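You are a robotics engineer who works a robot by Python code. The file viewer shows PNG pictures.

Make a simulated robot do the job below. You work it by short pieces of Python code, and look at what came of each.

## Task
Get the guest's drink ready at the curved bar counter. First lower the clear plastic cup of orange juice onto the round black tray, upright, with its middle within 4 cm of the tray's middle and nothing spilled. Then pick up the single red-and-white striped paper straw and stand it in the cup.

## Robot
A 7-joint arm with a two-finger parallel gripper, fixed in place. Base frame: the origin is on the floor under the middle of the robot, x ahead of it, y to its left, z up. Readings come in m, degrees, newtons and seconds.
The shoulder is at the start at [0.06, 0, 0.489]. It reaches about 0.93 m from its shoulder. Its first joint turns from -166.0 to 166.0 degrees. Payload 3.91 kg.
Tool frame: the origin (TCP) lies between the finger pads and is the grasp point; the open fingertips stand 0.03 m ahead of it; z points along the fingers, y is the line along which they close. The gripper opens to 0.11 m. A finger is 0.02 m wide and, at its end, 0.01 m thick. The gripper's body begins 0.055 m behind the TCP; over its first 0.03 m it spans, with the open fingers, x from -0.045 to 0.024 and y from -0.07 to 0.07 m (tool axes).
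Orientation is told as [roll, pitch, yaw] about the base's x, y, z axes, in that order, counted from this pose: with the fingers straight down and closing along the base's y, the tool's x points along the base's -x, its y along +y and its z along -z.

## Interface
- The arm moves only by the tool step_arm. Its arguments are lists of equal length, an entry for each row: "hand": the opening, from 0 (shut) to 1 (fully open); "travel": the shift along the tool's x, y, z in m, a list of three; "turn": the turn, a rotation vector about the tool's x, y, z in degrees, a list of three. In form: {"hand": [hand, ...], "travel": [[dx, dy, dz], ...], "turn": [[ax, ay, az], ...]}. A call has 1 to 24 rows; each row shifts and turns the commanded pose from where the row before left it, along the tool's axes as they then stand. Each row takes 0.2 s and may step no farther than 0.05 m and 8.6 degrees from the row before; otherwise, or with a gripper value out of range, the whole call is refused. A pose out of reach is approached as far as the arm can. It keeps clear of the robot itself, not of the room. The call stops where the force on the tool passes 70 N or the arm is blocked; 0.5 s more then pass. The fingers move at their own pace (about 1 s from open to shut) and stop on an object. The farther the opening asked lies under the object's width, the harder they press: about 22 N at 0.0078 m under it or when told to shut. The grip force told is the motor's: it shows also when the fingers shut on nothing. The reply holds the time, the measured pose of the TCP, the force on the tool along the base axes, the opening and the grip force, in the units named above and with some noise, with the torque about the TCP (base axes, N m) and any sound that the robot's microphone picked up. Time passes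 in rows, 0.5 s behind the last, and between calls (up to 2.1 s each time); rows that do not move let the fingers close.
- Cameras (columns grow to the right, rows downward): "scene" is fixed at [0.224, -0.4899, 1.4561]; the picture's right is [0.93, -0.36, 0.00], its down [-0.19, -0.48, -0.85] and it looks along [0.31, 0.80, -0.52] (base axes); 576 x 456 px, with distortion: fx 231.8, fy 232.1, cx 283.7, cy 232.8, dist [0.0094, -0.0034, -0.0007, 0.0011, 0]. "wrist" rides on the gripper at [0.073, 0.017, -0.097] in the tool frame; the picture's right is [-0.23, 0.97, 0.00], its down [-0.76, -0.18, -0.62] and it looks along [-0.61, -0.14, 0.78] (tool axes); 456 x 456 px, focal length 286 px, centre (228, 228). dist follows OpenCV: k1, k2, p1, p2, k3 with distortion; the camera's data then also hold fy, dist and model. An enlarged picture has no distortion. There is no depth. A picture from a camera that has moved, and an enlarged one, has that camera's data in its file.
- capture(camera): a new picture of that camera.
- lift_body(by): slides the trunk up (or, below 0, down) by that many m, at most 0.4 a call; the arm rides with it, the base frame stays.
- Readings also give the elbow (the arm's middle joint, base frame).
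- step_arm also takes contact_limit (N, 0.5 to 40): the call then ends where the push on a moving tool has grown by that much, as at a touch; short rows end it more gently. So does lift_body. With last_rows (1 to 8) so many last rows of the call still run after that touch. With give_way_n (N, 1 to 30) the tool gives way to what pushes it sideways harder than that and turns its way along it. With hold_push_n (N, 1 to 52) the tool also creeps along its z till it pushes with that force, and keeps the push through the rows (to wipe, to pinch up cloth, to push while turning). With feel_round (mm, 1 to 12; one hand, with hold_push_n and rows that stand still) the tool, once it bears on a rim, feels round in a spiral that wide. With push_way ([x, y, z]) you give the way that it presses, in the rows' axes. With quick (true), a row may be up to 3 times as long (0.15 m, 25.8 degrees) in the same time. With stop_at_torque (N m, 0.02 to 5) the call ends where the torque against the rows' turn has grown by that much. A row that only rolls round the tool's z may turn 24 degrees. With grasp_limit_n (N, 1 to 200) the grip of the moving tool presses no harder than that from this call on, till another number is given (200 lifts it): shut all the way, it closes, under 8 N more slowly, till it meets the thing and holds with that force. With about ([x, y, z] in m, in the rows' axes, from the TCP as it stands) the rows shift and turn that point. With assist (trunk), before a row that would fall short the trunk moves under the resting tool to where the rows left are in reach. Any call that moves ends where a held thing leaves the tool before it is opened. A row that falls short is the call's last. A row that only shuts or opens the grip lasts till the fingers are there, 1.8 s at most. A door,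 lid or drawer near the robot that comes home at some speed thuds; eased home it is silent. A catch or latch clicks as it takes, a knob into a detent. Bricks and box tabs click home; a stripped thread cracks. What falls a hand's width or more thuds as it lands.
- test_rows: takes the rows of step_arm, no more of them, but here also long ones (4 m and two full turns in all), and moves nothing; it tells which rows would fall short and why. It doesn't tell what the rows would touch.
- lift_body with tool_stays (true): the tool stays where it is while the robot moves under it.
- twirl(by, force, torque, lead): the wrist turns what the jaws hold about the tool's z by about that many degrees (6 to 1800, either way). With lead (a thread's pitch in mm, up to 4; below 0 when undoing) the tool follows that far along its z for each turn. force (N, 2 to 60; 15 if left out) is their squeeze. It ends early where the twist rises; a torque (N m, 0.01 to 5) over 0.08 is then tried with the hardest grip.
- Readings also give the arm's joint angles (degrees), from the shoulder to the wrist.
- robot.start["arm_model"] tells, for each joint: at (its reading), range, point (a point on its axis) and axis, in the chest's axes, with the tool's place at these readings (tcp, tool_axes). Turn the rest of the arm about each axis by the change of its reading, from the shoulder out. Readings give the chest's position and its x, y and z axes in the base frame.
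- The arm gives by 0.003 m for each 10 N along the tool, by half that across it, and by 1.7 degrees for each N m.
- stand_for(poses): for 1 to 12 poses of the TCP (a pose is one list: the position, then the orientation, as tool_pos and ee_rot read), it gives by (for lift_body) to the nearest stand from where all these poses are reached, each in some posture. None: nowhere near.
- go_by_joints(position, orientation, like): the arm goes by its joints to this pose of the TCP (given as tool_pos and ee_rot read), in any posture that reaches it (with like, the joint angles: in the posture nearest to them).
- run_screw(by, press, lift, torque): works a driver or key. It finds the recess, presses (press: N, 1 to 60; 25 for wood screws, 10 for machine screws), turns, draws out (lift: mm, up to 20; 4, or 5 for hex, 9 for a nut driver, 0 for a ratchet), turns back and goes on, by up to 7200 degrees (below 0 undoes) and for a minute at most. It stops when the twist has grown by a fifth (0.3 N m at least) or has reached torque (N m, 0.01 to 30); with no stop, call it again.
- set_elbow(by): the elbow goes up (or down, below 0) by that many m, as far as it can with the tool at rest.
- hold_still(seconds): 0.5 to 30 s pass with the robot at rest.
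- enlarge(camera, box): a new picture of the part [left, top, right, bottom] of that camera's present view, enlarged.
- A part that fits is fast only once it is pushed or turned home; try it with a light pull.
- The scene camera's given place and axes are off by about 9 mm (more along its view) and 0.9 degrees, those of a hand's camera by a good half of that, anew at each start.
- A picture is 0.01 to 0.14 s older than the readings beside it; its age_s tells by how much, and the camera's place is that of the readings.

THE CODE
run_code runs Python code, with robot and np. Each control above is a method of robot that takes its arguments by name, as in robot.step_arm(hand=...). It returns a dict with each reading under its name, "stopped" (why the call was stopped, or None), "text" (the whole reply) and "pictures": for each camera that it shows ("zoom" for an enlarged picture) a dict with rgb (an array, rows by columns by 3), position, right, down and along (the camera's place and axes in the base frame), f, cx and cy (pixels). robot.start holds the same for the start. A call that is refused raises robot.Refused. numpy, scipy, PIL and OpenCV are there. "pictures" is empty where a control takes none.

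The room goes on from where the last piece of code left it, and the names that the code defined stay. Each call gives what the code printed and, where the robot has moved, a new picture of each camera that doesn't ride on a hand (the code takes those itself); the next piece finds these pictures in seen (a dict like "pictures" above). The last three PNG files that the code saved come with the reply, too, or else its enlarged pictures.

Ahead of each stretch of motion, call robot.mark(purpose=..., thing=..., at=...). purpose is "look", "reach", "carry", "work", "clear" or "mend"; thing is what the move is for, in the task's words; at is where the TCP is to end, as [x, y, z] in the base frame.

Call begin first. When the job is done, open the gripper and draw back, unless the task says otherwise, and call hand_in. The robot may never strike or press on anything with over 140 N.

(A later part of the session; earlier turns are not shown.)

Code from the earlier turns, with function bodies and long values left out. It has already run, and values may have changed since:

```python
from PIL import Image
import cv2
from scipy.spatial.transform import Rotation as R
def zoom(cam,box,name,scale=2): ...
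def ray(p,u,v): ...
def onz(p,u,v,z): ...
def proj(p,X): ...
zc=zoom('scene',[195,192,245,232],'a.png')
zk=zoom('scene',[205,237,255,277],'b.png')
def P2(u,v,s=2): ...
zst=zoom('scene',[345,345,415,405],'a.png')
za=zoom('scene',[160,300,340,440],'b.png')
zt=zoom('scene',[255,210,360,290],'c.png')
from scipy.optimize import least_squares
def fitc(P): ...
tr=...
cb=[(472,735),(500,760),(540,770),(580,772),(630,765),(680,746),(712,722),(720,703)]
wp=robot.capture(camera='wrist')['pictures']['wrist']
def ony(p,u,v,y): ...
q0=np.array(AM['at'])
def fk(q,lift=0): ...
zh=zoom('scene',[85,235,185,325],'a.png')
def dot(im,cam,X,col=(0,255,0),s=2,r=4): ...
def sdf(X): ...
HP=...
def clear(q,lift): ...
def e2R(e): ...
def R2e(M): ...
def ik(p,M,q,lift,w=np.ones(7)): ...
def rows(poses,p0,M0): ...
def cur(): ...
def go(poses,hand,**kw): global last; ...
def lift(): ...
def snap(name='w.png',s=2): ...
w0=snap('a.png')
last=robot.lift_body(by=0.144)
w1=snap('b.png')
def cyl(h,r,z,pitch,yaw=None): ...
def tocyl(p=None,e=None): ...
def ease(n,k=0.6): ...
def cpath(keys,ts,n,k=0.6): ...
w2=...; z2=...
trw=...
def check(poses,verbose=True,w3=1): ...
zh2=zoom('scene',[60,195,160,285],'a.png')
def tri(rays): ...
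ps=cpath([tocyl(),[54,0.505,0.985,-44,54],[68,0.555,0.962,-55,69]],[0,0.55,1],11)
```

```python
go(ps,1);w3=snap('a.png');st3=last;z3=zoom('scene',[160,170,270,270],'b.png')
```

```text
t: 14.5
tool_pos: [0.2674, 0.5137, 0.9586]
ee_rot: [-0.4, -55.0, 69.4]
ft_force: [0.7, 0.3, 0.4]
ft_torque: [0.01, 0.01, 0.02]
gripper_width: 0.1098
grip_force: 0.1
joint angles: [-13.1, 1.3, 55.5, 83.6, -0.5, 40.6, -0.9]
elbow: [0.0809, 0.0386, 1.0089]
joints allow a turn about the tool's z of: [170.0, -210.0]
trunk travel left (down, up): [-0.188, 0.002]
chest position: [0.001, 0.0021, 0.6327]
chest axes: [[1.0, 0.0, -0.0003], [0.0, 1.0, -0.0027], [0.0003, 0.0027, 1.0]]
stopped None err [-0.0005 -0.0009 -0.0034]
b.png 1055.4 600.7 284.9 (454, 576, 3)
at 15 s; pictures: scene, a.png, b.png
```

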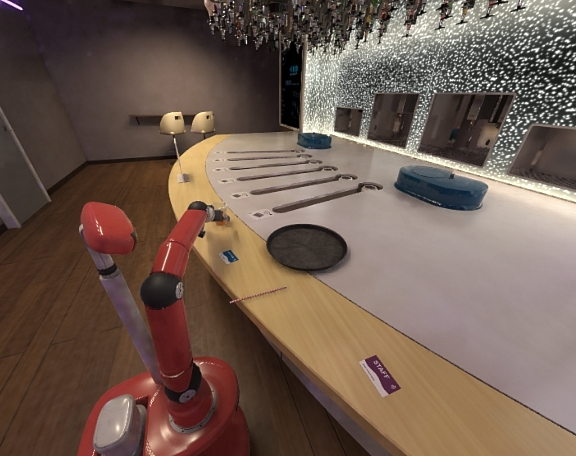

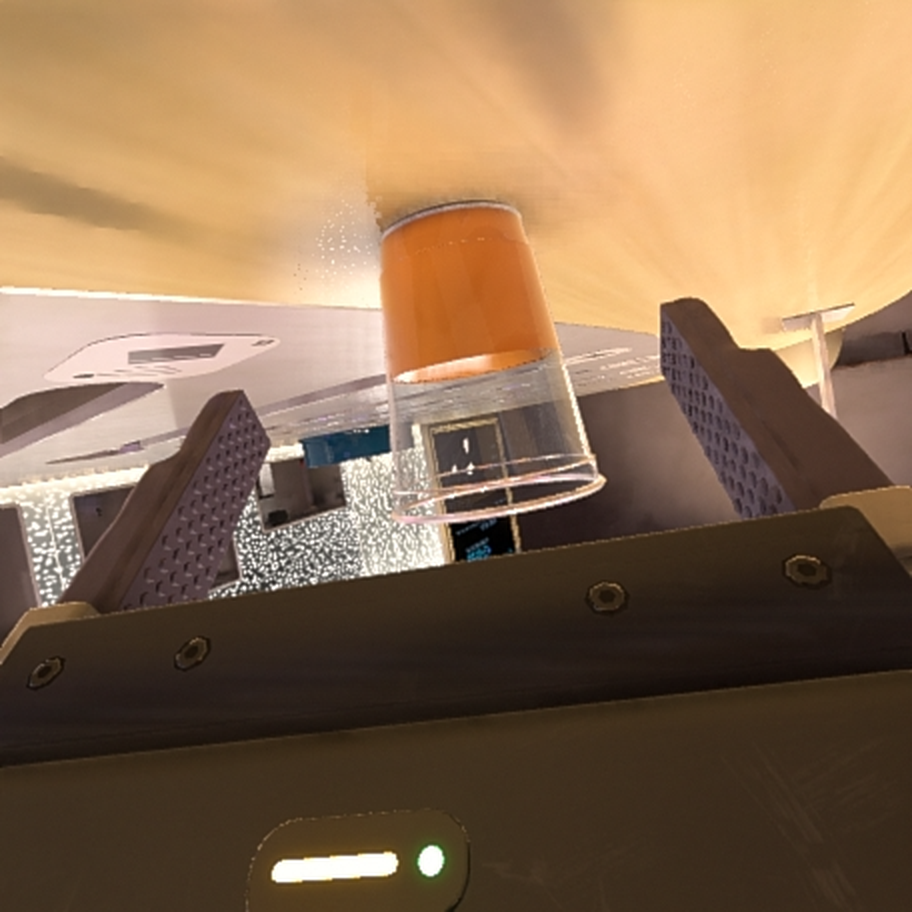

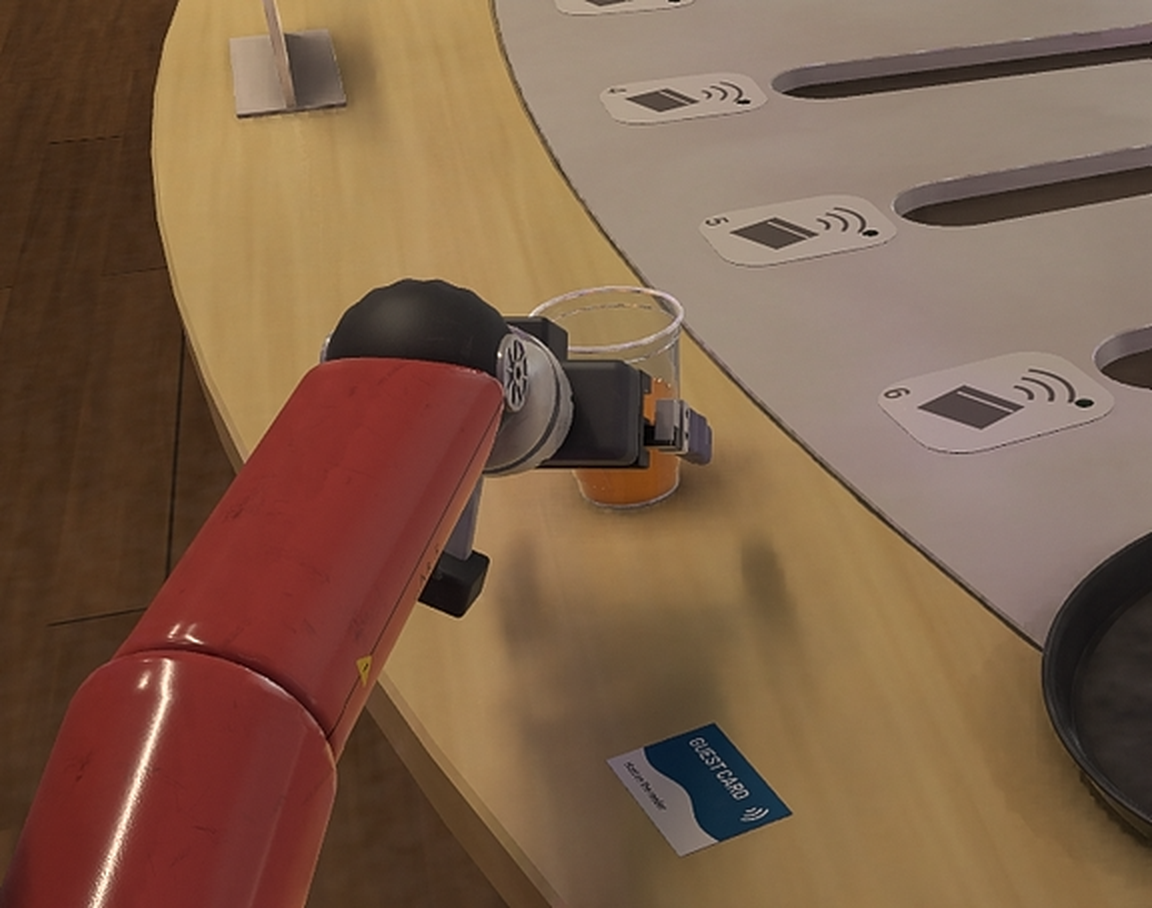

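```python
wz3=zoom('wrist',[150,85,340,275],'a.png')
wf1=zoom('wrist',[70,175,160,265],'b.png')
wf2=zoom('wrist',[300,130,390,220],'c.png')
p,M=cur()
for t in [(0.01,-0.055,0.03),(-0.01,-0.055,0.03),(0.01,0.055,0.03),(-0.01,0.055,0.03)]:
    print(t,(proj(w3,p+M@t)+.5)*2-.5)
print(M.T@(w3['position']-p),M.T@(wz3['position']-p),M.T@w3['along'])
```

```text
a.png 686.4 187.2 343.2 (456, 456, 3)
b.png 1449.1 800.5 268.5 (456, 456, 3)
c.png 1449.1 -364.8 496.5 (456, 456, 3)
(0.01, -0.055, 0.03) [248.1178 378.4028]
(-0.01, -0.055, 0.03) [280.0636 438.8228]
(0.01, 0.055, 0.03) [685.8968 284.7751]
(-0.01, 0.055, 0.03) [684.6819 359.4911]
[ 0.0718  0.0148 -0.0987] [ 0.0718  0.0148 -0.0987] [-0.6046 -0.1409  0.784 ]
at 15 s; pictures: a.png, b.png, c.png
```

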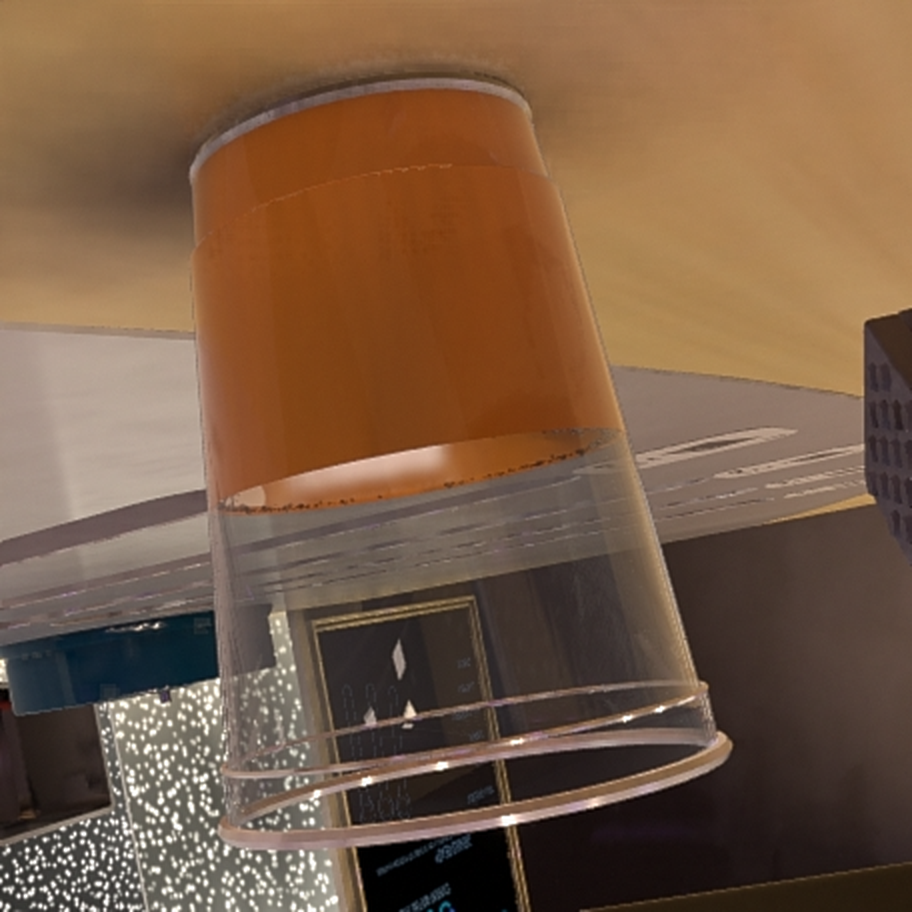

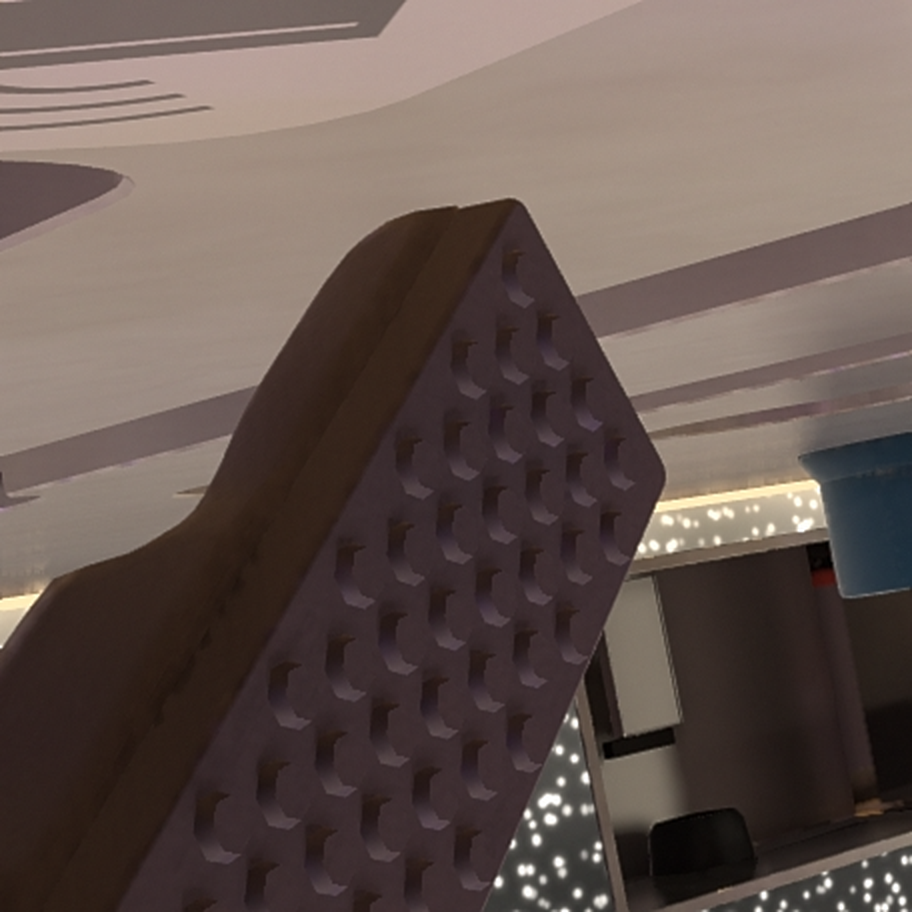

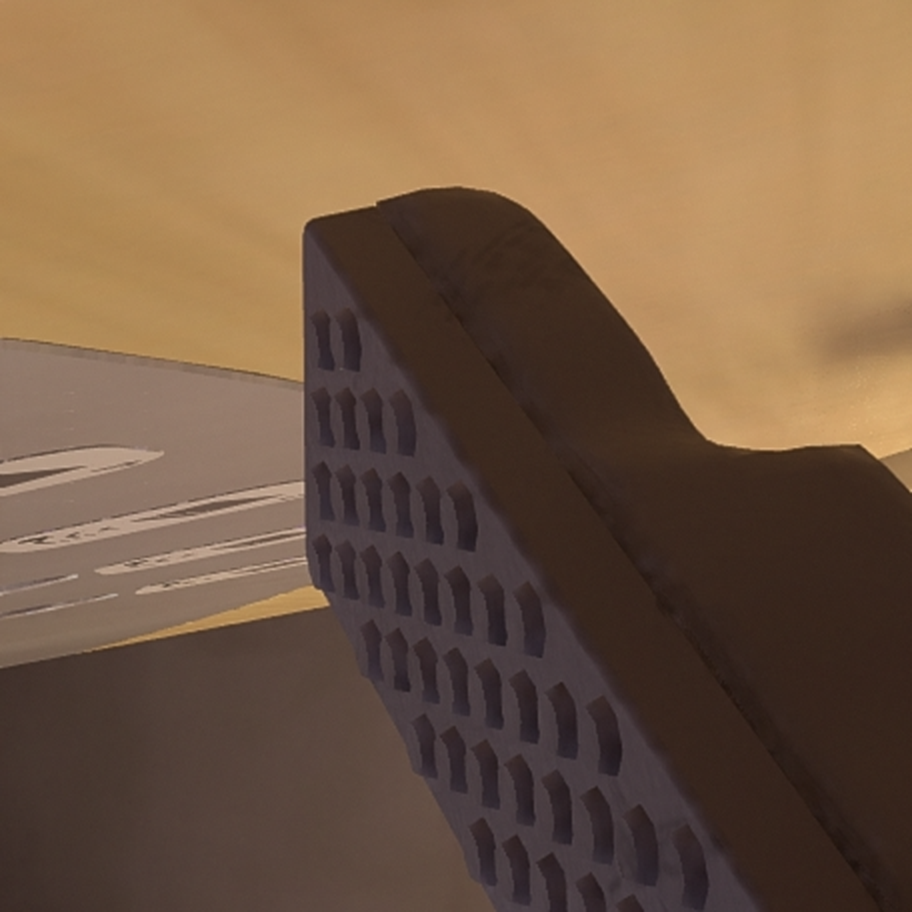

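```python
def CR(p):return np.array([p['right'],p['down'],p['along']]).T
p_s,M_s=np.array(robot.start['tool_pos']),e2R(robot.start['ee_rot'])
for w_,(p_,M_) in [(wp,(p_s,M_s)),(w0,w0['tool']),(w1,w1['tool']),(w2,w2['tool'])]:
    print(M_.T@(w_['position']-p_),(M_.T@CR(w_)).T.ravel())
c_t=np.array([0.073,0.0172,-0.097]);R_t=R.from_matrix(np.array([M_s.T@CR(wp),w1['tool'][1].T@CR(w1)])).mean().as_matrix()
def toolof(w):
    M=R.from_matrix(CR(w)@R_t.T).as_matrix();return w['position']-M@c_t,M
print(toolof(w3)[0],R2e(toolof(w3)[1]))
print(robot.capture(camera='wrist')['text'])
def cw(w,x):   # corrected wrist cam
    p,M=toolof(w);o=dict(w);o['position']=w['position']+M@x[:3];Q=CR(w)@R.from_rotvec(x[3:6]).as_matrix()
    o['right'],o['down'],o['along']=Q.T;return o
def cs(w,x):
    o=dict(w);o['position']=w['position']+x[:3];Q=CR(w)@R.from_rotvec(x[3:6]).as_matrix()
    o['right'],o['down'],o['along']=Q.T;return o
p,M=toolof(w3)
FT=[(wf1,(517,196),(1,-1)),(wf1,(668,480),(-1,-1)),(wf2,(303,223),(1,1)),(wf2,(308,572),(-1,1))]
for w_,uv,sg in FT:
    print(uv,(proj(w_,p+M@[0.01*sg[0],0.0549*sg[1],0.03])+.5)*2-.5)
zf3=zoom('scene',[195,197,245,242],'a.png')
```

```text
[ 0.073   0.0173 -0.0971] [-0.2261  0.9741  0.001  -0.762  -0.1761 -0.6232 -0.6068 -0.1415  0.7821]
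[ 0.0732  0.0179 -0.0973] [-0.2272  0.9739  0.0003 -0.7603 -0.1772 -0.625  -0.6086 -0.1421  0.7806]
[ 0.0736  0.0172 -0.0953] [-0.2268  0.9739 -0.0019 -0.7603 -0.1783 -0.6246 -0.6086 -0.1403  0.7809]
[ 0.0718  0.0167 -0.0964] [-0.2294  0.9734  0.0024 -0.7625 -0.1782 -0.6221 -0.605  -0.1446  0.783 ]
[0.2694 0.5122 0.96  ] [ -0.307  -54.7691  69.33  ]
taken
(517, 196) [502.2514 174.5956]
(668, 480) [667.9392 478.1619]
(303, 223) [387.2445 161.717 ]
(308, 572) [384.1562 537.3065]
a.png 2343.1 931.5 360.9 (454, 576, 3)
at 15 s; pictures: a.png
```

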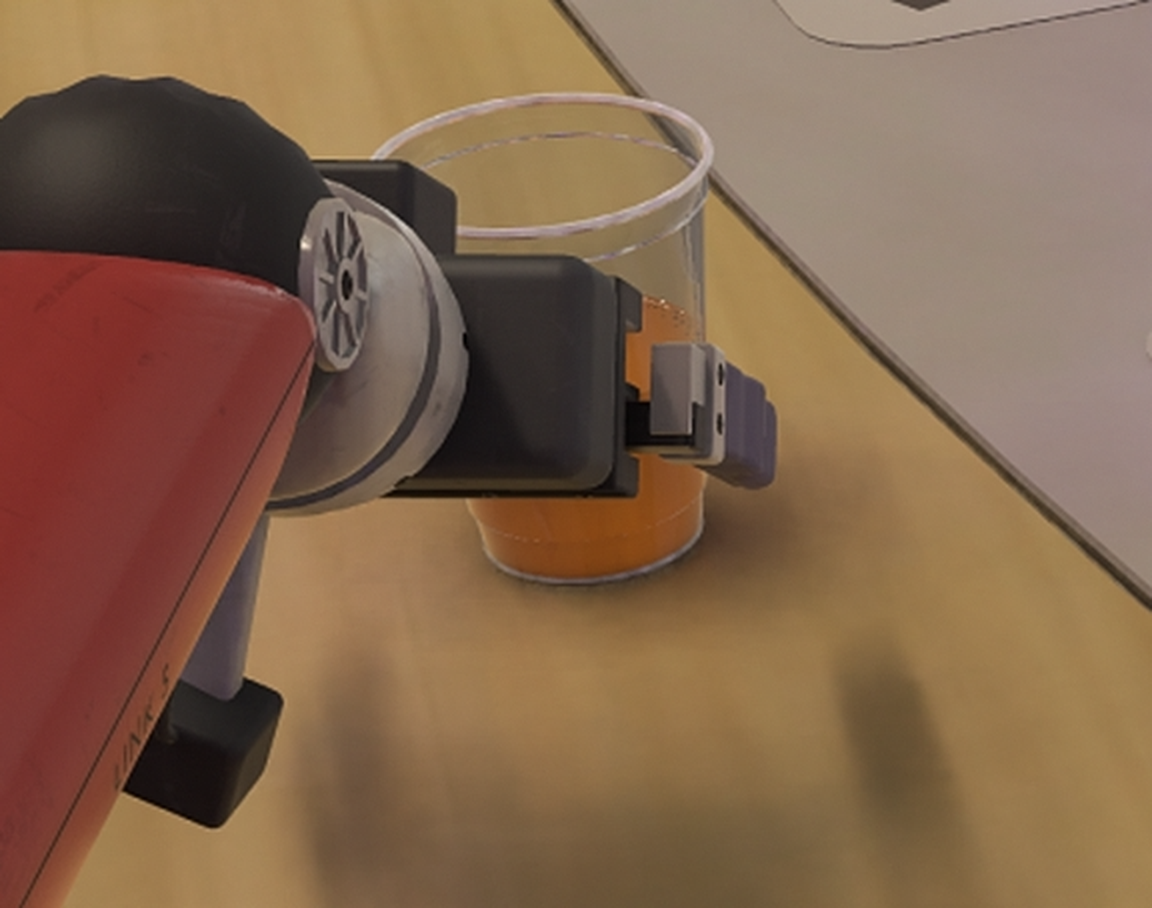

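```python
th=np.linspace(0,2*np.pi,721)
def circ(cx,cy,z,r):return np.c_[cx+r*np.cos(th),cy+r*np.sin(th),np.full_like(th,z)]
def pj(w,X):return (proj(w,X)+.5)*2-.5
def cres(w,C,pts):
    U=pj(w,C);out=[]
    for uv in pts:
        i=np.argmin(np.linalg.norm(U[:-1]-uv,axis=1));t=U[i+1]-U[i-1 if i else -2];t/=np.linalg.norm(t);d=np.array(uv)-U[i]
        out.append(t[0]*d[1]-t[1]*d[0])
    return np.array(out)
cbw=[(191,165),(205,145),(250,118),(320,92),(400,79),(460,80),(505,88),(528,103)]
crw=[(228,833),(270,843),(370,838),(510,820),(600,801),(690,771),(724,746),(690,736),(600,735),(510,748),(400,772),(300,800)]  # bead centre line
crs=[(343,320),(366,280),(432,244),(500,227),(570,222),(650,229),(706,250),(725,283),(710,317),(648,351),(570,371),(500,376),(421,369),(364,347)]
def cardres(w,cor,Hh):
    P=[onz(w,*P2(*c),Hh+0.0008) for c in cor];return (np.array([np.linalg.norm(P[i]-P[(i+1)%4]) for i in range(4)])-[.054,.0856,.054,.0856])/0.0007
extra=[]
def res(x,parts=False):
    xw,xs=x[:6],x[6:12];cx,cy,Hh,h,rb,rr_=x[12:18];tx,ty,tz,trr=x[18:22];a,tz_=x[22:24];sx,sy,sz=x[24:27];dx,dy=x[27:29];ke=x[29]
    o={}
    o['prior']=np.r_[xw[:3]/0.003,xw[3:]/0.006,xs[:3]/0.007,xs[3:]/0.011,(a-0.0095)/0.001,(tz_-0.03)/0.001,(ke-0.04)/0.01]
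    p,M=toolof(w3)
    o['ft']=np.concatenate([(pj(cw(w_,xw),p+M@[a*sg[0],0.0549*sg[1],tz_])-uv)/8 for w_,uv,sg in FT])
    o['cupw']=np.r_[cres(cw(wz3,xw),circ(cx,cy,Hh,rb),cbw),cres(cw(wz3,xw),circ(cx,cy,Hh+h,rr_),crw)]/3
    o['cups']=np.r_[cres(cs(zc,xs),circ(cx,cy,Hh,rb),cb),cres(cs(zc,xs),circ(cx,cy,Hh+h,rr_),crs)]/2.5
    o['tray']=np.r_[cres(cw(w2,xw),circ(tx,ty,tz,trr),trw),cres(cs(zt,xs),circ(tx,ty,tz,trr),tr)]/4
    sr=[]
    for cam,w_,uvs,sg in [(zf3,w3,[(720,374),(719,423)],6),(z2,w2,[(558,417),(548,434)],2.5),(za,wp,[(938,632),(920,638)],2.5)]:
        p,M=toolof(w_)
        for k,uv in zip((-1,1),uvs):sr.append((pj(cs(cam,xs),p+M@[k*sx,sy,sz])-uv)/sg)
    o['screws']=np.concatenate(sr)
    D=[dx,dy,Hh+0.002]
    o['dot']=np.r_[(pj(cs(z3,xs),D)-(1085,403))/3,(pj(cw(w3,xw),D)-(88,377))/3,(pj(cw(w2,xw),D)-(893,387))/3]
    _,_,pts,axs=fk(q0);o['elbow']=(pj(cs(za,xs),pts[3]-ke*axs[3])-(185,381))/8
    o['card']=np.r_[cardres(cs(zk,xs),[(310,382),(581,288),(777,516),(494,624)],Hh),cardres(cs(zst,xs),[(254,258),(516,149),(894,653),(611,794)],Hh)]
    for i,f in enumerate(extra):o['x%d'%i]=f(x)
    return o if parts else np.concatenate(list(o.values()))
x0=np.r_[np.zeros(12),0.305,0.61,0.873,0.103,0.0277,0.042,0.627,0.251,0.9,0.174,0.009,0.03,0.005,-0.075,-0.03,0.55,0.63,0.04]
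sol=least_squares(res,x0,x_scale=0.01,diff_step=None,loss='soft_l1');X=sol.x
sd=np.sqrt(np.diag(np.linalg.inv(sol.jac.T@sol.jac)))
for n,sl in [('w',slice(0,6)),('s',slice(6,12)),('cup',slice(12,18)),('tray',slice(18,22)),('rest',slice(22,30))]:print(n,X[sl],sd[sl])
for k,v in res(X,True).items():print(k,np.round(np.sqrt(np.mean(v**2)),2),np.abs(v).max().round(2))
```

```text
w [ 0.0045  0.0026 -0.0049 -0.0037  0.0016 -0.0051] [0.0006 0.0009 0.0012 0.004  0.005  0.0025]
s [-0.0041 -0.0124  0.0084  0.0048  0.0025 -0.009 ] [0.0027 0.0025 0.0024 0.0026 0.0024 0.0017]
cup [0.3025 0.602  0.8816 0.1036 0.0276 0.0407] [0.0007 0.0014 0.0008 0.0005 0.0004 0.0002]
tray [0.622  0.2508 0.9042 0.1753] [0.0015 0.0013 0.0015 0.0009]
rest [ 0.0098  0.0296  0.0053 -0.0722 -0.0533  0.578   0.6123  0.0458] [0.0002 0.001  0.0006 0.0014 0.0029 0.0029 0.0039 0.0036]
prior 0.94 1.78
ft 0.3 0.51
cupw 0.61 1.49
cups 0.44 1.0
tray 0.52 1.3
screws 0.34 0.66
dot 0.87 1.12
elbow 0.12 0.16
card 0.23 0.42
at 15 s; pictures: none, as the robot has not moved
```

```python
from scipy.spatial.transform import Slerp
def refresh():
    w=robot.capture(camera='wrist')['pictures']['wrist'];p,M=toolof(w);last['tool_pos']=p.tolist();last['ee_rot']=R2e(M).tolist();return p,M
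def line(p1,M1,n,k=0.7,start=None):
    p0,M0=cur() if start is None else start
    sl=Slerp([0,1],R.from_matrix([M0,M1]));return [(p0+(p1-p0)*s,sl(min(s,1)).as_matrix()) for s in ease(n,k)]
H=0.881
print(refresh()[0])
CUP=X[12:14].copy();TRAY=X[18:20].copy()
yaw=69.5;dv=np.array([np.cos(np.radians(yaw)),np.sin(np.radians(yaw))])
G=np.r_[CUP-0.011*dv,H+0.071];MG=e2R([0,-55,yaw])
robot.mark(purpose='reach',thing='clear plastic cup of orange juice',at=G.tolist())
go(line(G,MG,6),1)
w4=snap('a.png');p,M=refresh();print(p,R2e(M),p-G)
z4=zoom('scene',[185,185,255,245],'b.png')
im=np.array(Image.open('a.png'))
for C in (circ(*CUP,X[14],X[16]),circ(*CUP,X[14]+X[15],X[17])):
    for u in pj(cw(w4,X[:6]),C[::12]):cv2.circle(im,(int(u[0]),int(u[1])),2,(0,255,0),-1)
Image.fromarray(im).save('a.png')
```

```text
[0.2694 0.5122 0.96  ]
t: 16.4
tool_pos: [0.2959, 0.595, 0.9513]
ee_rot: [-0.3, -55.0, 69.8]
ft_force: [0.6, 0.5, -0.4]
ft_torque: [-0.01, -0.02, 0.0]
gripper_width: 0.1098
grip_force: 0.1
joint angles: [-33.0, 19.5, 51.0, 67.7, -27.3, 45.1, 14.2]
elbow: [0.1694, 0.1042, 0.9789]
joints allow a turn about the tool's z of: [170.0, -200.0]
trunk travel left (down, up): [-0.188, 0.002]
chest position: [0.0013, 0.0027, 0.6339]
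chest axes: [[1.0, 0.0, -0.0008], [0.0, 1.0, -0.0033], [0.0008, 0.0033, 1.0]]
stopped None err [-0.0027  0.0033 -0.0007]
[0.2979 0.5931 0.9509] [ -0.408  -54.9447  69.9005] [-0.0008  0.0014 -0.0011]
b.png 1758.2 770.8 361.9 (454, 576, 3)
at 16 s; pictures: scene, b.png, a.png
```

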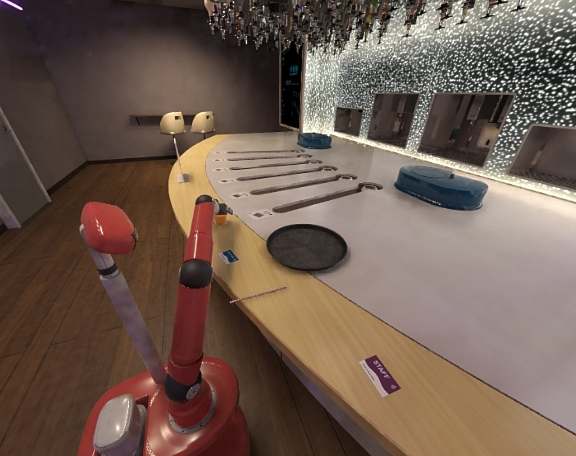

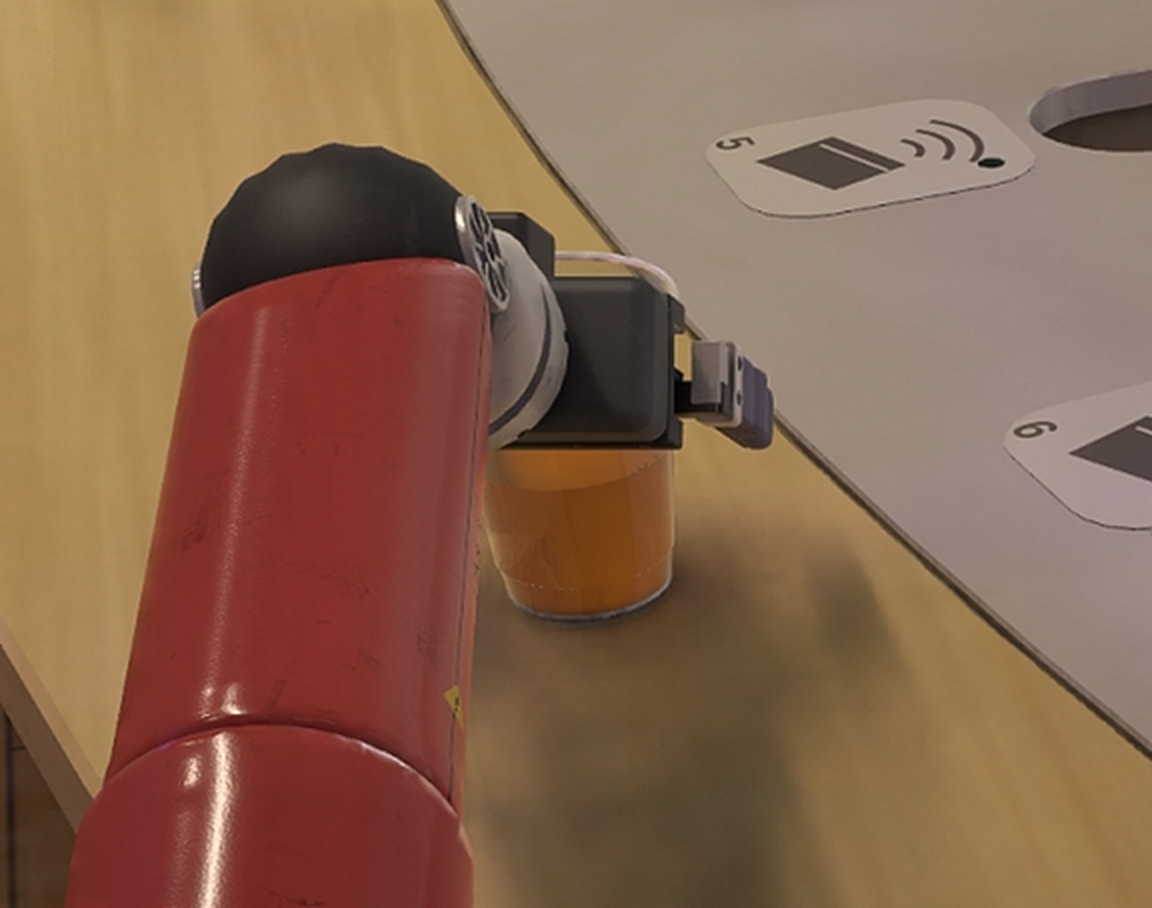

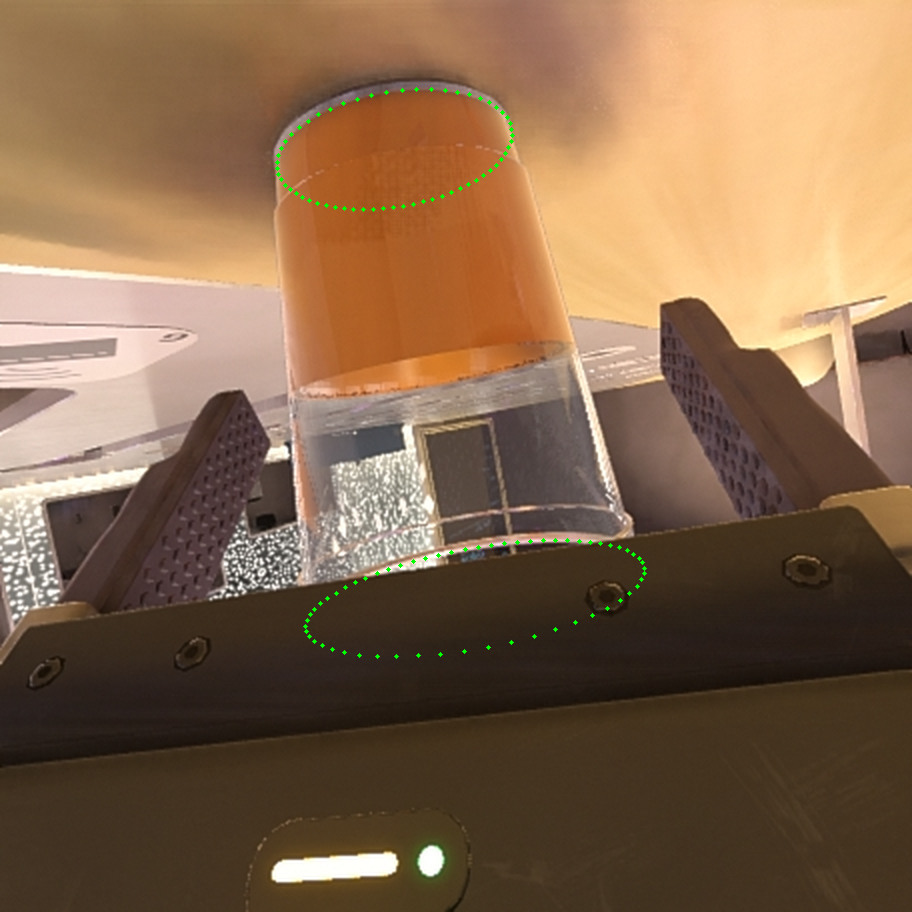

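```python
last=robot.step_arm(hand=[0,0,0],travel=[[0,0,0]]*3,turn=[[0,0,0]]*3,grasp_limit_n=7.5);print(last['text'])
w5=snap('a.png');p,M=refresh();print(p,R2e(M))
z5=zoom('scene',[185,185,255,245],'b.png')
```

```text
t: 20.1
tool_pos: [0.2967, 0.5933, 0.9512]
ee_rot: [0.1, -55.4, 69.5]
ft_force: [-0.5, 1.0, 1.2]
mean force: [-0.1, -0.09, 0.12]
ft_torque: [-0.02, 0.0, -0.05]
gripper_width: 0.0704
grip_force: 5.9
joint angles: [-32.7, 19.2, 51.0, 68.2, -26.9, 44.5, 14.3]
elbow: [0.1677, 0.1026, 0.9788]
joints allow a turn about the tool's z of: [170.0, -200.0]
trunk travel left (down, up): [-0.188, 0.002]
chest position: [0.0013, 0.0027, 0.6339]
chest axes: [[1.0, 0.0, -0.0008], [0.0, 1.0, -0.0033], [0.0008, 0.0033, 1.0]]
[0.2975 0.5933 0.9519] [  0.1191 -55.3416  69.253 ]
b.png 1758.2 770.8 361.9 (454, 576, 3)
at 20 s; pictures: scene, a.png, b.png
```

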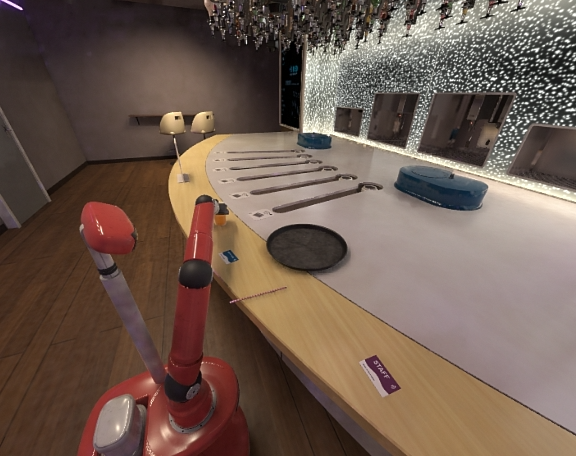

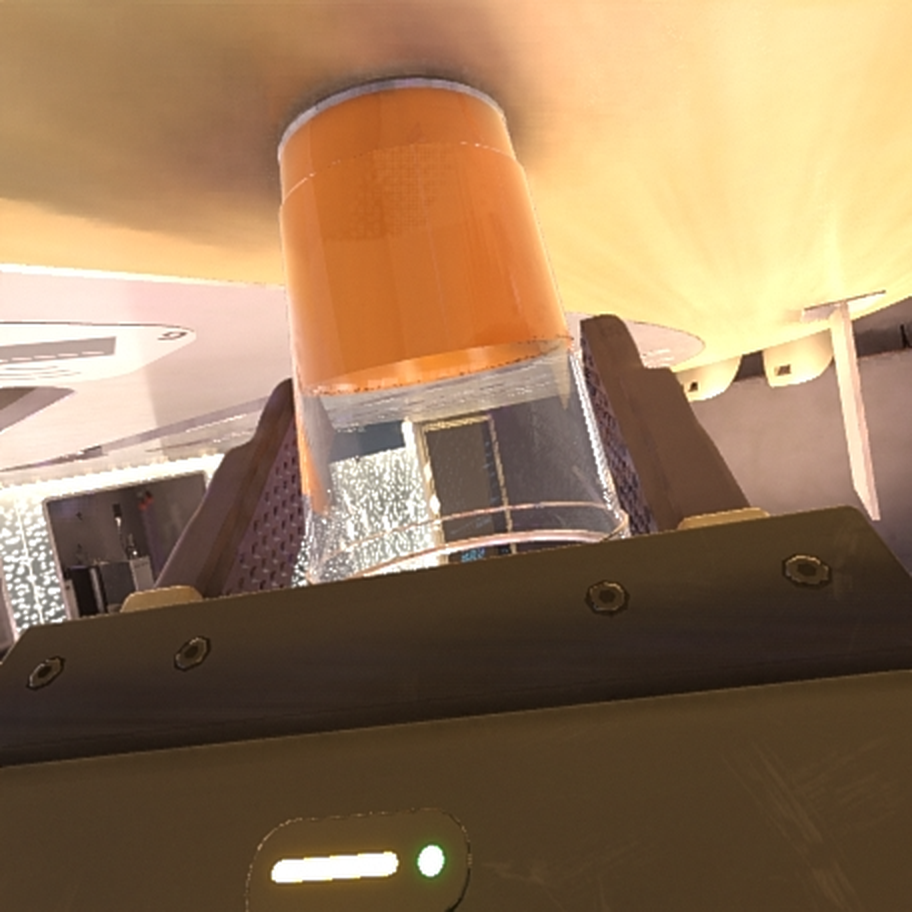

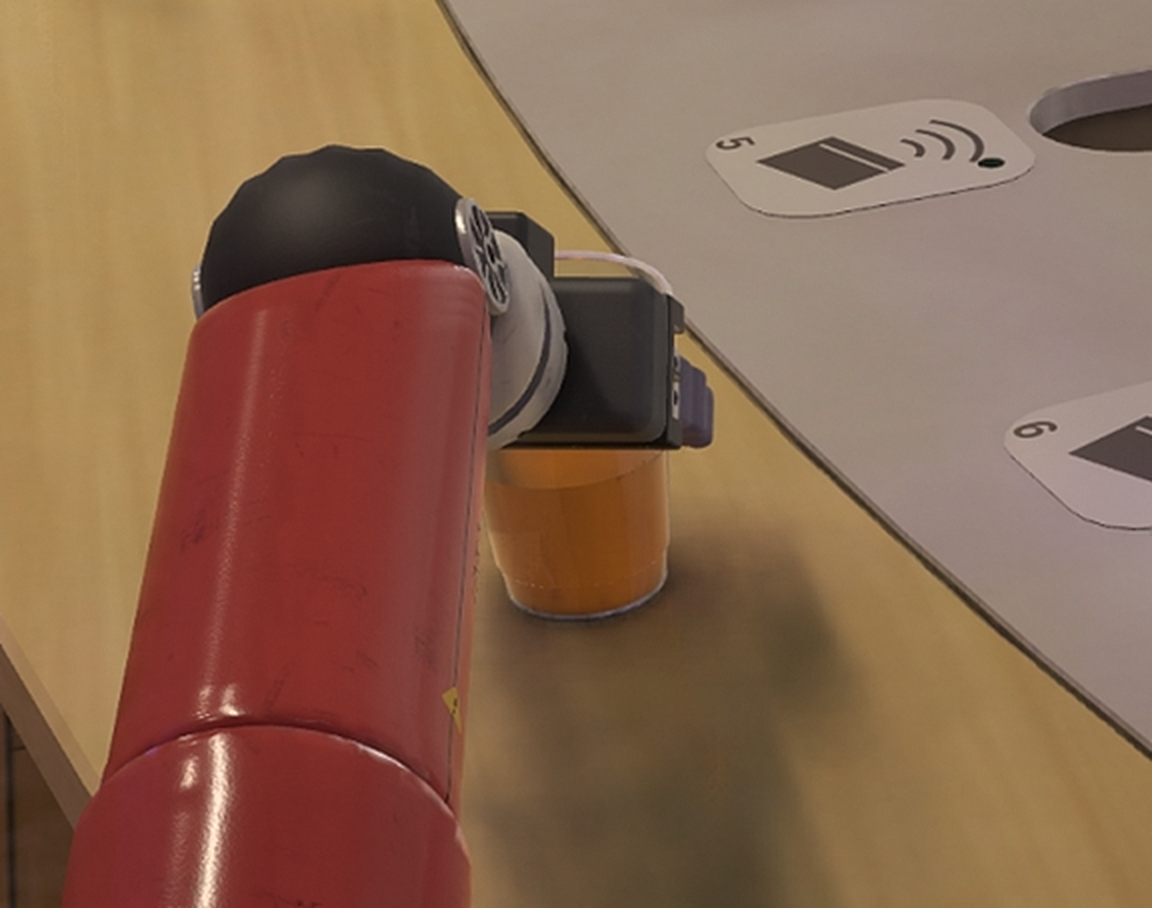

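```python
PG,MGr=cur()
yawT=24.0;dT=np.array([np.cos(np.radians(yawT)),np.sin(np.radians(yawT))])
PL=np.r_[TRAY-0.010*dT,PG[2]+0.004]
robot.mark(purpose='carry',thing='clear plastic cup of orange juice',at=PL.tolist())
c0=tocyl()
ps=cpath([c0,c0+[-0.3,-0.002,0.025,0,-0.3],c0+[-2,-0.008,0.05,0,-2]],[0,0.5,1],6,0.8)
if check(ps,False):
    go(ps,0);w6=snap('a.png');refresh()
c1=tocyl();cT=tocyl(PL,[0,c0[3],yawT])
def mix(s,dz):
    c=c1+(cT-c1)*s;c[2]=PL[2]+dz;return c
ps=cpath([c1,mix(0.5,0.06),mix(0.9,0.045),mix(1,0.018)],[0,0.48,0.87,1],21,0.9)
check(ps)
```

```text
max step 0.012896572611946102 0.7376235898999061
every row is in reach
t: 21.7
tool_pos: [0.3134, 0.5767, 1.0005]
ee_rot: [-0.6, -55.3, 67.8]
ft_force: [-1.1, -0.3, -1.5]
ft_torque: [0.0, -0.02, -0.01]
gripper_width: 0.0704
grip_force: 6.6
joint angles: [-34.5, 20.3, 50.2, 57.6, -27.1, 53.8, 12.1]
elbow: [0.1695, 0.112, 0.9763]
joints allow a turn about the tool's z of: [170.0, -200.0]
trunk travel left (down, up): [-0.188, 0.002]
chest position: [0.0014, 0.0029, 0.6339]
chest axes: [[1.0, 0.0, -0.0009], [0.0, 1.0, -0.0036], [0.0009, 0.0036, 1.0]]
stopped None err [-0.0014 -0.0007 -0.0014]
[0.3191 0.573  1.0013] [  0. -55.  67.] [0.063 0.084 0.127 0.095 0.09 ] [-34.  21.  50.  57. -27.  54.  12.] [0.173 0.111 0.975] 0.0
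[0.3285 0.568  1.0027] [  0. -55.  66.] [0.062 0.083 0.128 0.096 0.091] [-33.  21.  50.  57. -27.  54.  12.] [0.174 0.11  0.975] 0.0
[0.3419 0.5606 1.0047] [  0. -55.  65.] [0.062 0.083 0.13  0.098 0.093] [-32.  21.  50.  57. -26.  54.  11.] [0.176 0.107 0.976] 0.0
[0.3587 0.5507 1.0069] [  0. -55.  63.] [0.061 0.082 0.132 0.101 0.095] [-31.  21.  49.  56. -26.  55.  11.] [0.178 0.104 0.976] 0.0
[0.3782 0.5383 1.0092] [  0. -55.  61.] [0.06  0.082 0.135 0.103 0.098] [-29.  20.  49.  56. -26.  55.  11.] [0.181 0.099 0.976] 0.0
[0.3997 0.5234 1.0114] [  0. -55.  58.] [0.06  0.082 0.137 0.105 0.1  ] [-27.  20.  48.  56. -25.  55.  11.] [0.183 0.094 0.977] 0.0
[0.4223 0.5062 1.0132] [ -0. -55.  56.] [0.06  0.082 0.138 0.107 0.102] [-25.  20.  47.  56. -25.  55.  11.] [0.186 0.089 0.977] 0.0
[0.4456 0.4867 1.0146] [  0. -55.  53.] [0.06  0.083 0.14  0.108 0.103] [-22.  20.  46.  56. -24.  56.  11.] [0.188 0.082 0.978] 0.0
[0.4687 0.4653 1.0155] [ -0. -55.  50.] [0.061 0.084 0.141 0.109 0.104] [-20.  19.  46.  56. -24.  55.  10.] [0.19  0.075 0.979] 0.0
[0.4912 0.4422 1.0159] [  0. -55.  47.] [0.062 0.086 0.141 0.11  0.104] [-17.  19.  45.  56. -23.  55.  10.] [0.191 0.068 0.98 ] 0.0
[0.5128 0.4175 1.0155] [  0. -55.  43.] [0.064 0.088 0.141 0.109 0.104] [-14.  18.  44.  57. -22.  55.  10.] [0.191 0.06  0.982] 0.0
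[0.5333 0.3913 1.0143] [  0. -55.  40.] [0.067 0.091 0.14  0.108 0.103] [-11.  17.  43.  58. -21.  54.  10.] [0.191 0.052 0.983] 0.0
[0.5519 0.3648 1.0121] [  0. -55.  37.] [0.071 0.095 0.137 0.106 0.101] [ -8.  17.  42.  59. -20.  54.  10.] [0.19  0.044 0.985] 0.0
[0.568  0.3393 1.0093] [  0. -55.  34.] [0.075 0.099 0.135 0.103 0.098] [ -5.  16.  41.  60. -19.  53.  10.] [0.188 0.037 0.986] 0.0
[0.5811 0.316  1.006 ] [  0. -55.  31.] [0.078 0.102 0.131 0.1   0.094] [ -3.  15.  40.  61. -18.  52.  10.] [0.185 0.03  0.988] 0.0
[0.5915 0.2958 1.0025] [  0. -55.  29.] [0.082 0.105 0.128 0.096 0.091] [ -1.  15.  40.  63. -18.  51.   9.] [0.183 0.025 0.989] 0.0
[0.5993 0.2791 0.998 ] [  0. -55.  27.] [0.085 0.108 0.123 0.092 0.086] [  1.  14.  39.  64. -17.  50.   9.] [0.18  0.021 0.99 ] 0.0
[0.605  0.2661 0.99  ] [  0. -55.  26.] [0.09  0.111 0.115 0.084 0.078] [  3.  13.  39.  66. -16.  48.   9.] [0.176 0.018 0.992] 0.0
[0.6091 0.2564 0.9822] [  0. -55.  25.] [0.093 0.113 0.107 0.076 0.07 ] [  4.  13.  38.  68. -16.  47.   9.] [0.172 0.015 0.993] 0.0
[0.6116 0.2499 0.9766] [ -0. -55.  24.] [0.096 0.114 0.102 0.07  0.065] [  5.  12.  38.  70. -15.  45.   9.] [0.17  0.013 0.994] 0.0
[0.6129 0.2467 0.9739] [ -0. -55.  24.] [0.097 0.114 0.099 0.068 0.062] [  5.  12.  38.  71. -15.  45.   9.] [0.169 0.013 0.994] 0.0
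max step 0.03333173539271161 3.2218723950998207
every row is in reach
at 22 s; pictures: scene, a.png
```

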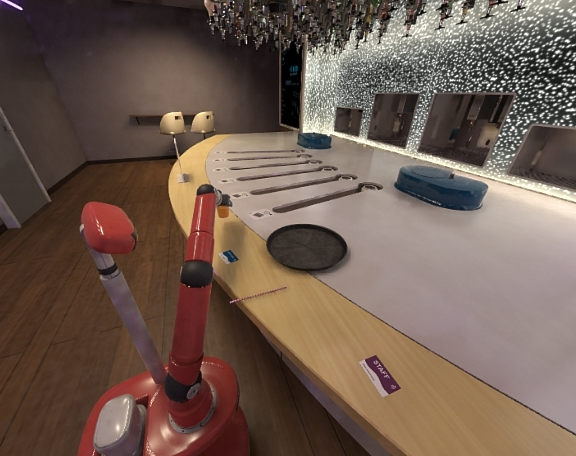

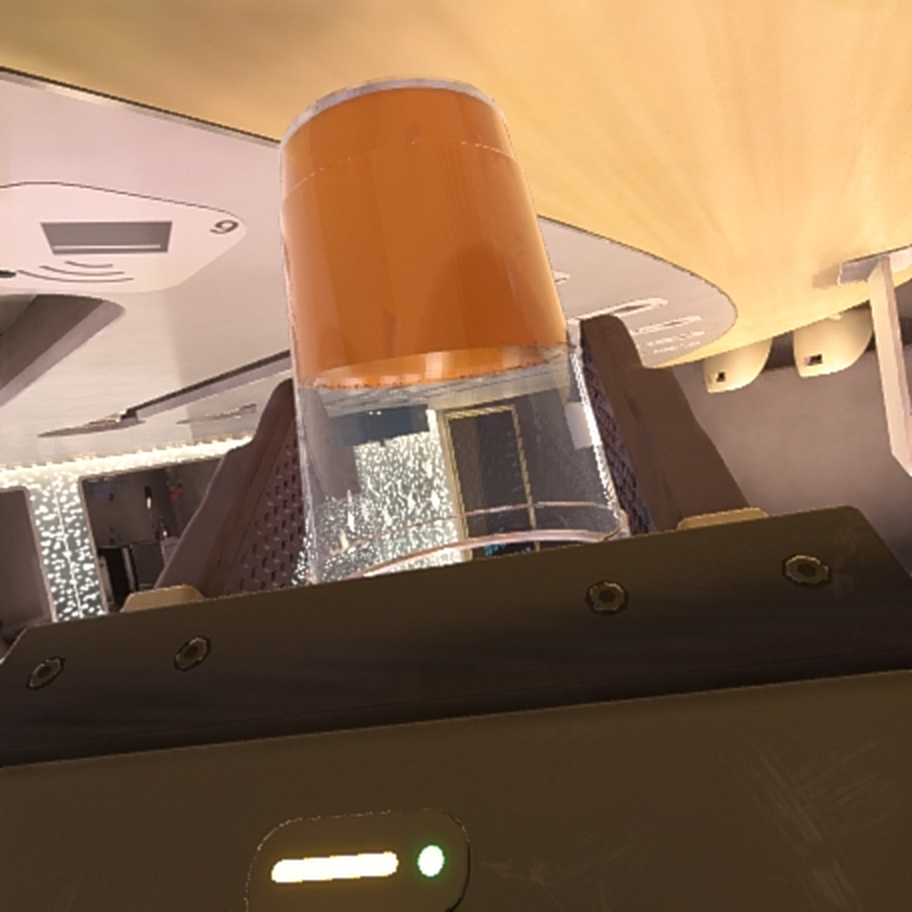

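```python
go(ps,0);w7=snap('a.png');p,M=refresh();print(p,R2e(M))
z7=zoom('scene',[215,195,360,310],'b.png')
```

```text
t: 26.3
tool_pos: [0.6118, 0.2488, 0.9733]
ee_rot: [0.1, -54.8, 24.1]
ft_force: [0.1, -0.6, -1.3]
ft_torque: [-0.01, 0.01, 0.01]
gripper_width: 0.0704
grip_force: 6.6
joint angles: [5.6, 11.8, 38.0, 70.3, -14.4, 45.6, 8.7]
elbow: [0.1703, 0.0115, 0.9959]
joints allow a turn about the tool's z of: [170.0, -200.0]
trunk travel left (down, up): [-0.188, 0.002]
chest position: [0.0005, 0.002, 0.6325]
chest axes: [[1.0, 0.0, -0.0019], [0.0, 1.0, -0.002], [0.0019, 0.002, 1.0]]
stopped None err [-0.0011  0.0021 -0.0006]
[0.6132 0.2483 0.9723] [  0.1577 -54.9026  24.0765]
b.png 917.3 273.2 149.3 (454, 576, 3)
at 26 s; pictures: scene, a.png, b.png
```

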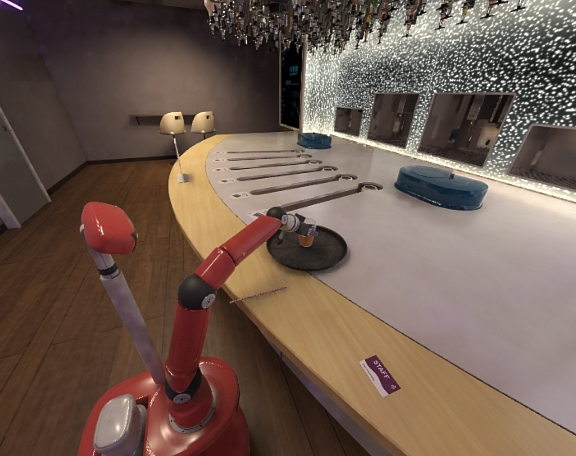

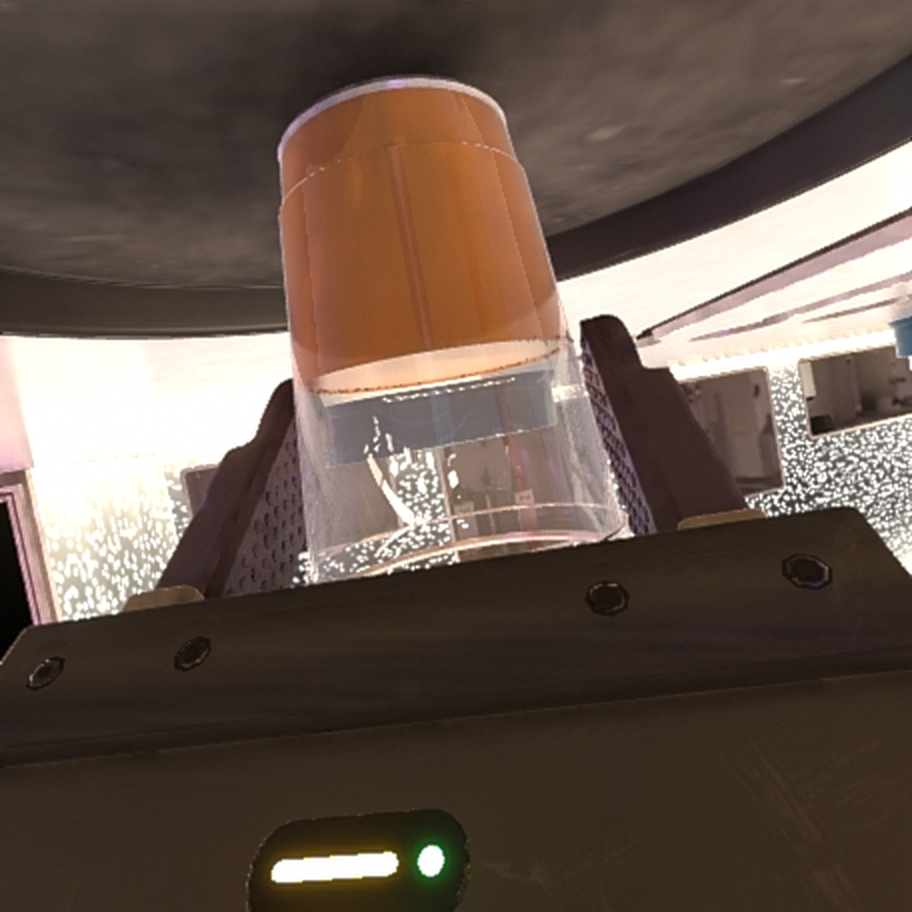

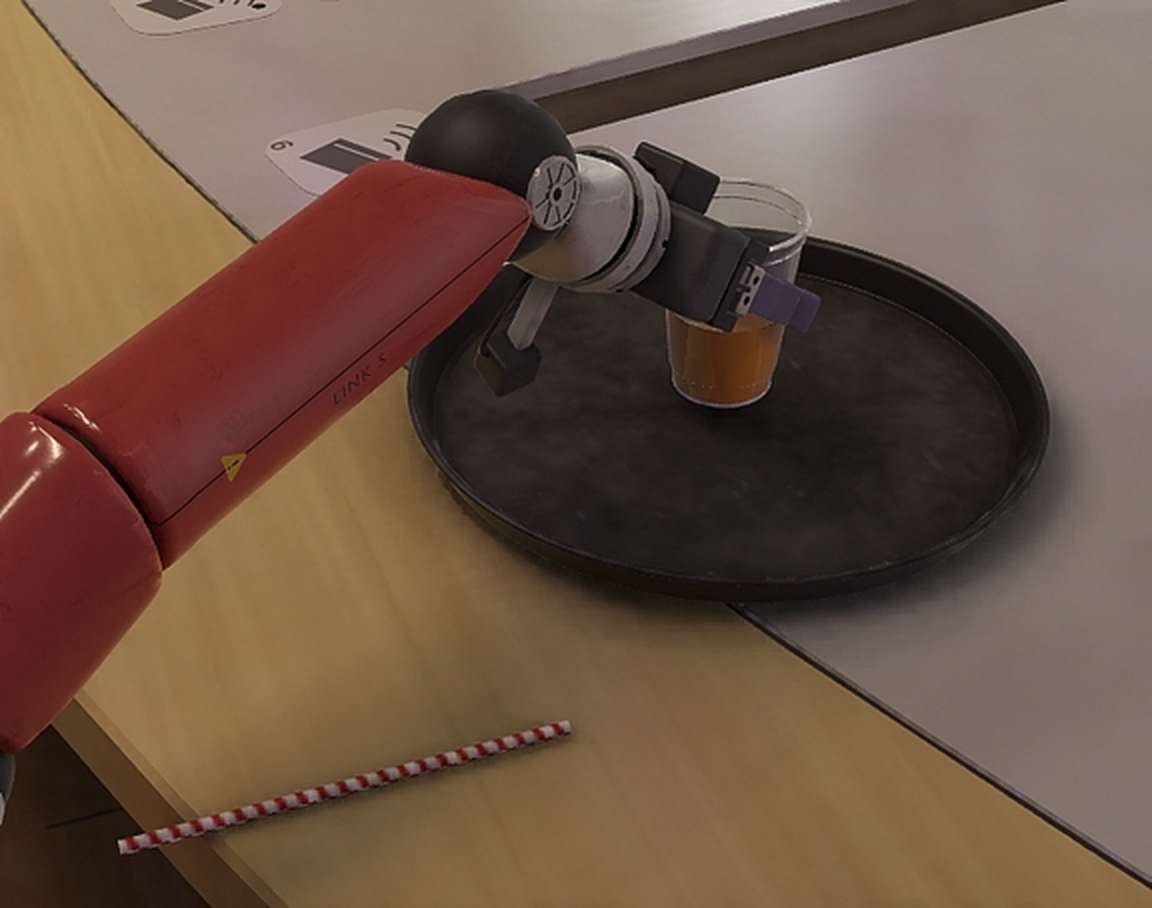

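```python
p,M=cur();MT=e2R([0,-55.2,24])
zs_=np.r_[0.969,0.9655,0.9625,np.arange(0.9605,0.9495,-0.0015)]
ps=[(np.r_[p[:2],z],MT) for z in zs_]
go(ps,0,contact_limit=2.0);w8=snap('a.png');p,M=refresh();print(p,R2e(M))
z8=zoom('scene',[270,205,340,265],'b.png')
```

```text
t: 28.8
tool_pos: [0.6117, 0.25, 0.9546]
ee_rot: [0.1, -55.5, 23.7]
ft_force: [0.1, 1.0, 0.3]
ft_torque: [-0.01, 0.06, 0.0]
gripper_width: 0.0704
grip_force: 6.5
joint angles: [5.8, 10.8, 37.4, 74.6, -14.7, 41.5, 9.9]
elbow: [0.1638, 0.0142, 0.9948]
joints allow a turn about the tool's z of: [170.0, -200.0]
trunk travel left (down, up): [-0.188, 0.002]
chest position: [0.0004, 0.0021, 0.6325]
chest axes: [[1.0, 0.0, -0.0017], [0.0, 1.0, -0.002], [0.0017, 0.002, 1.0]]
stopped in row 10: the force on the tool changed by as much as was asked; the commanded pose now lies on the row's line, as far along as the tool got
stopped stopped in row 10: the force on the tool changed by as much as was asked; the commanded pose now lies on the row's line, as far along as the tool got err [-0.0015  0.0017  0.0046]
[0.6131 0.2508 0.9545] [  0.2816 -55.3476  23.5033]
b.png 1755.8 126.9 210.4 (454, 576, 3)
at 29 s; pictures: scene, a.png, b.png
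```

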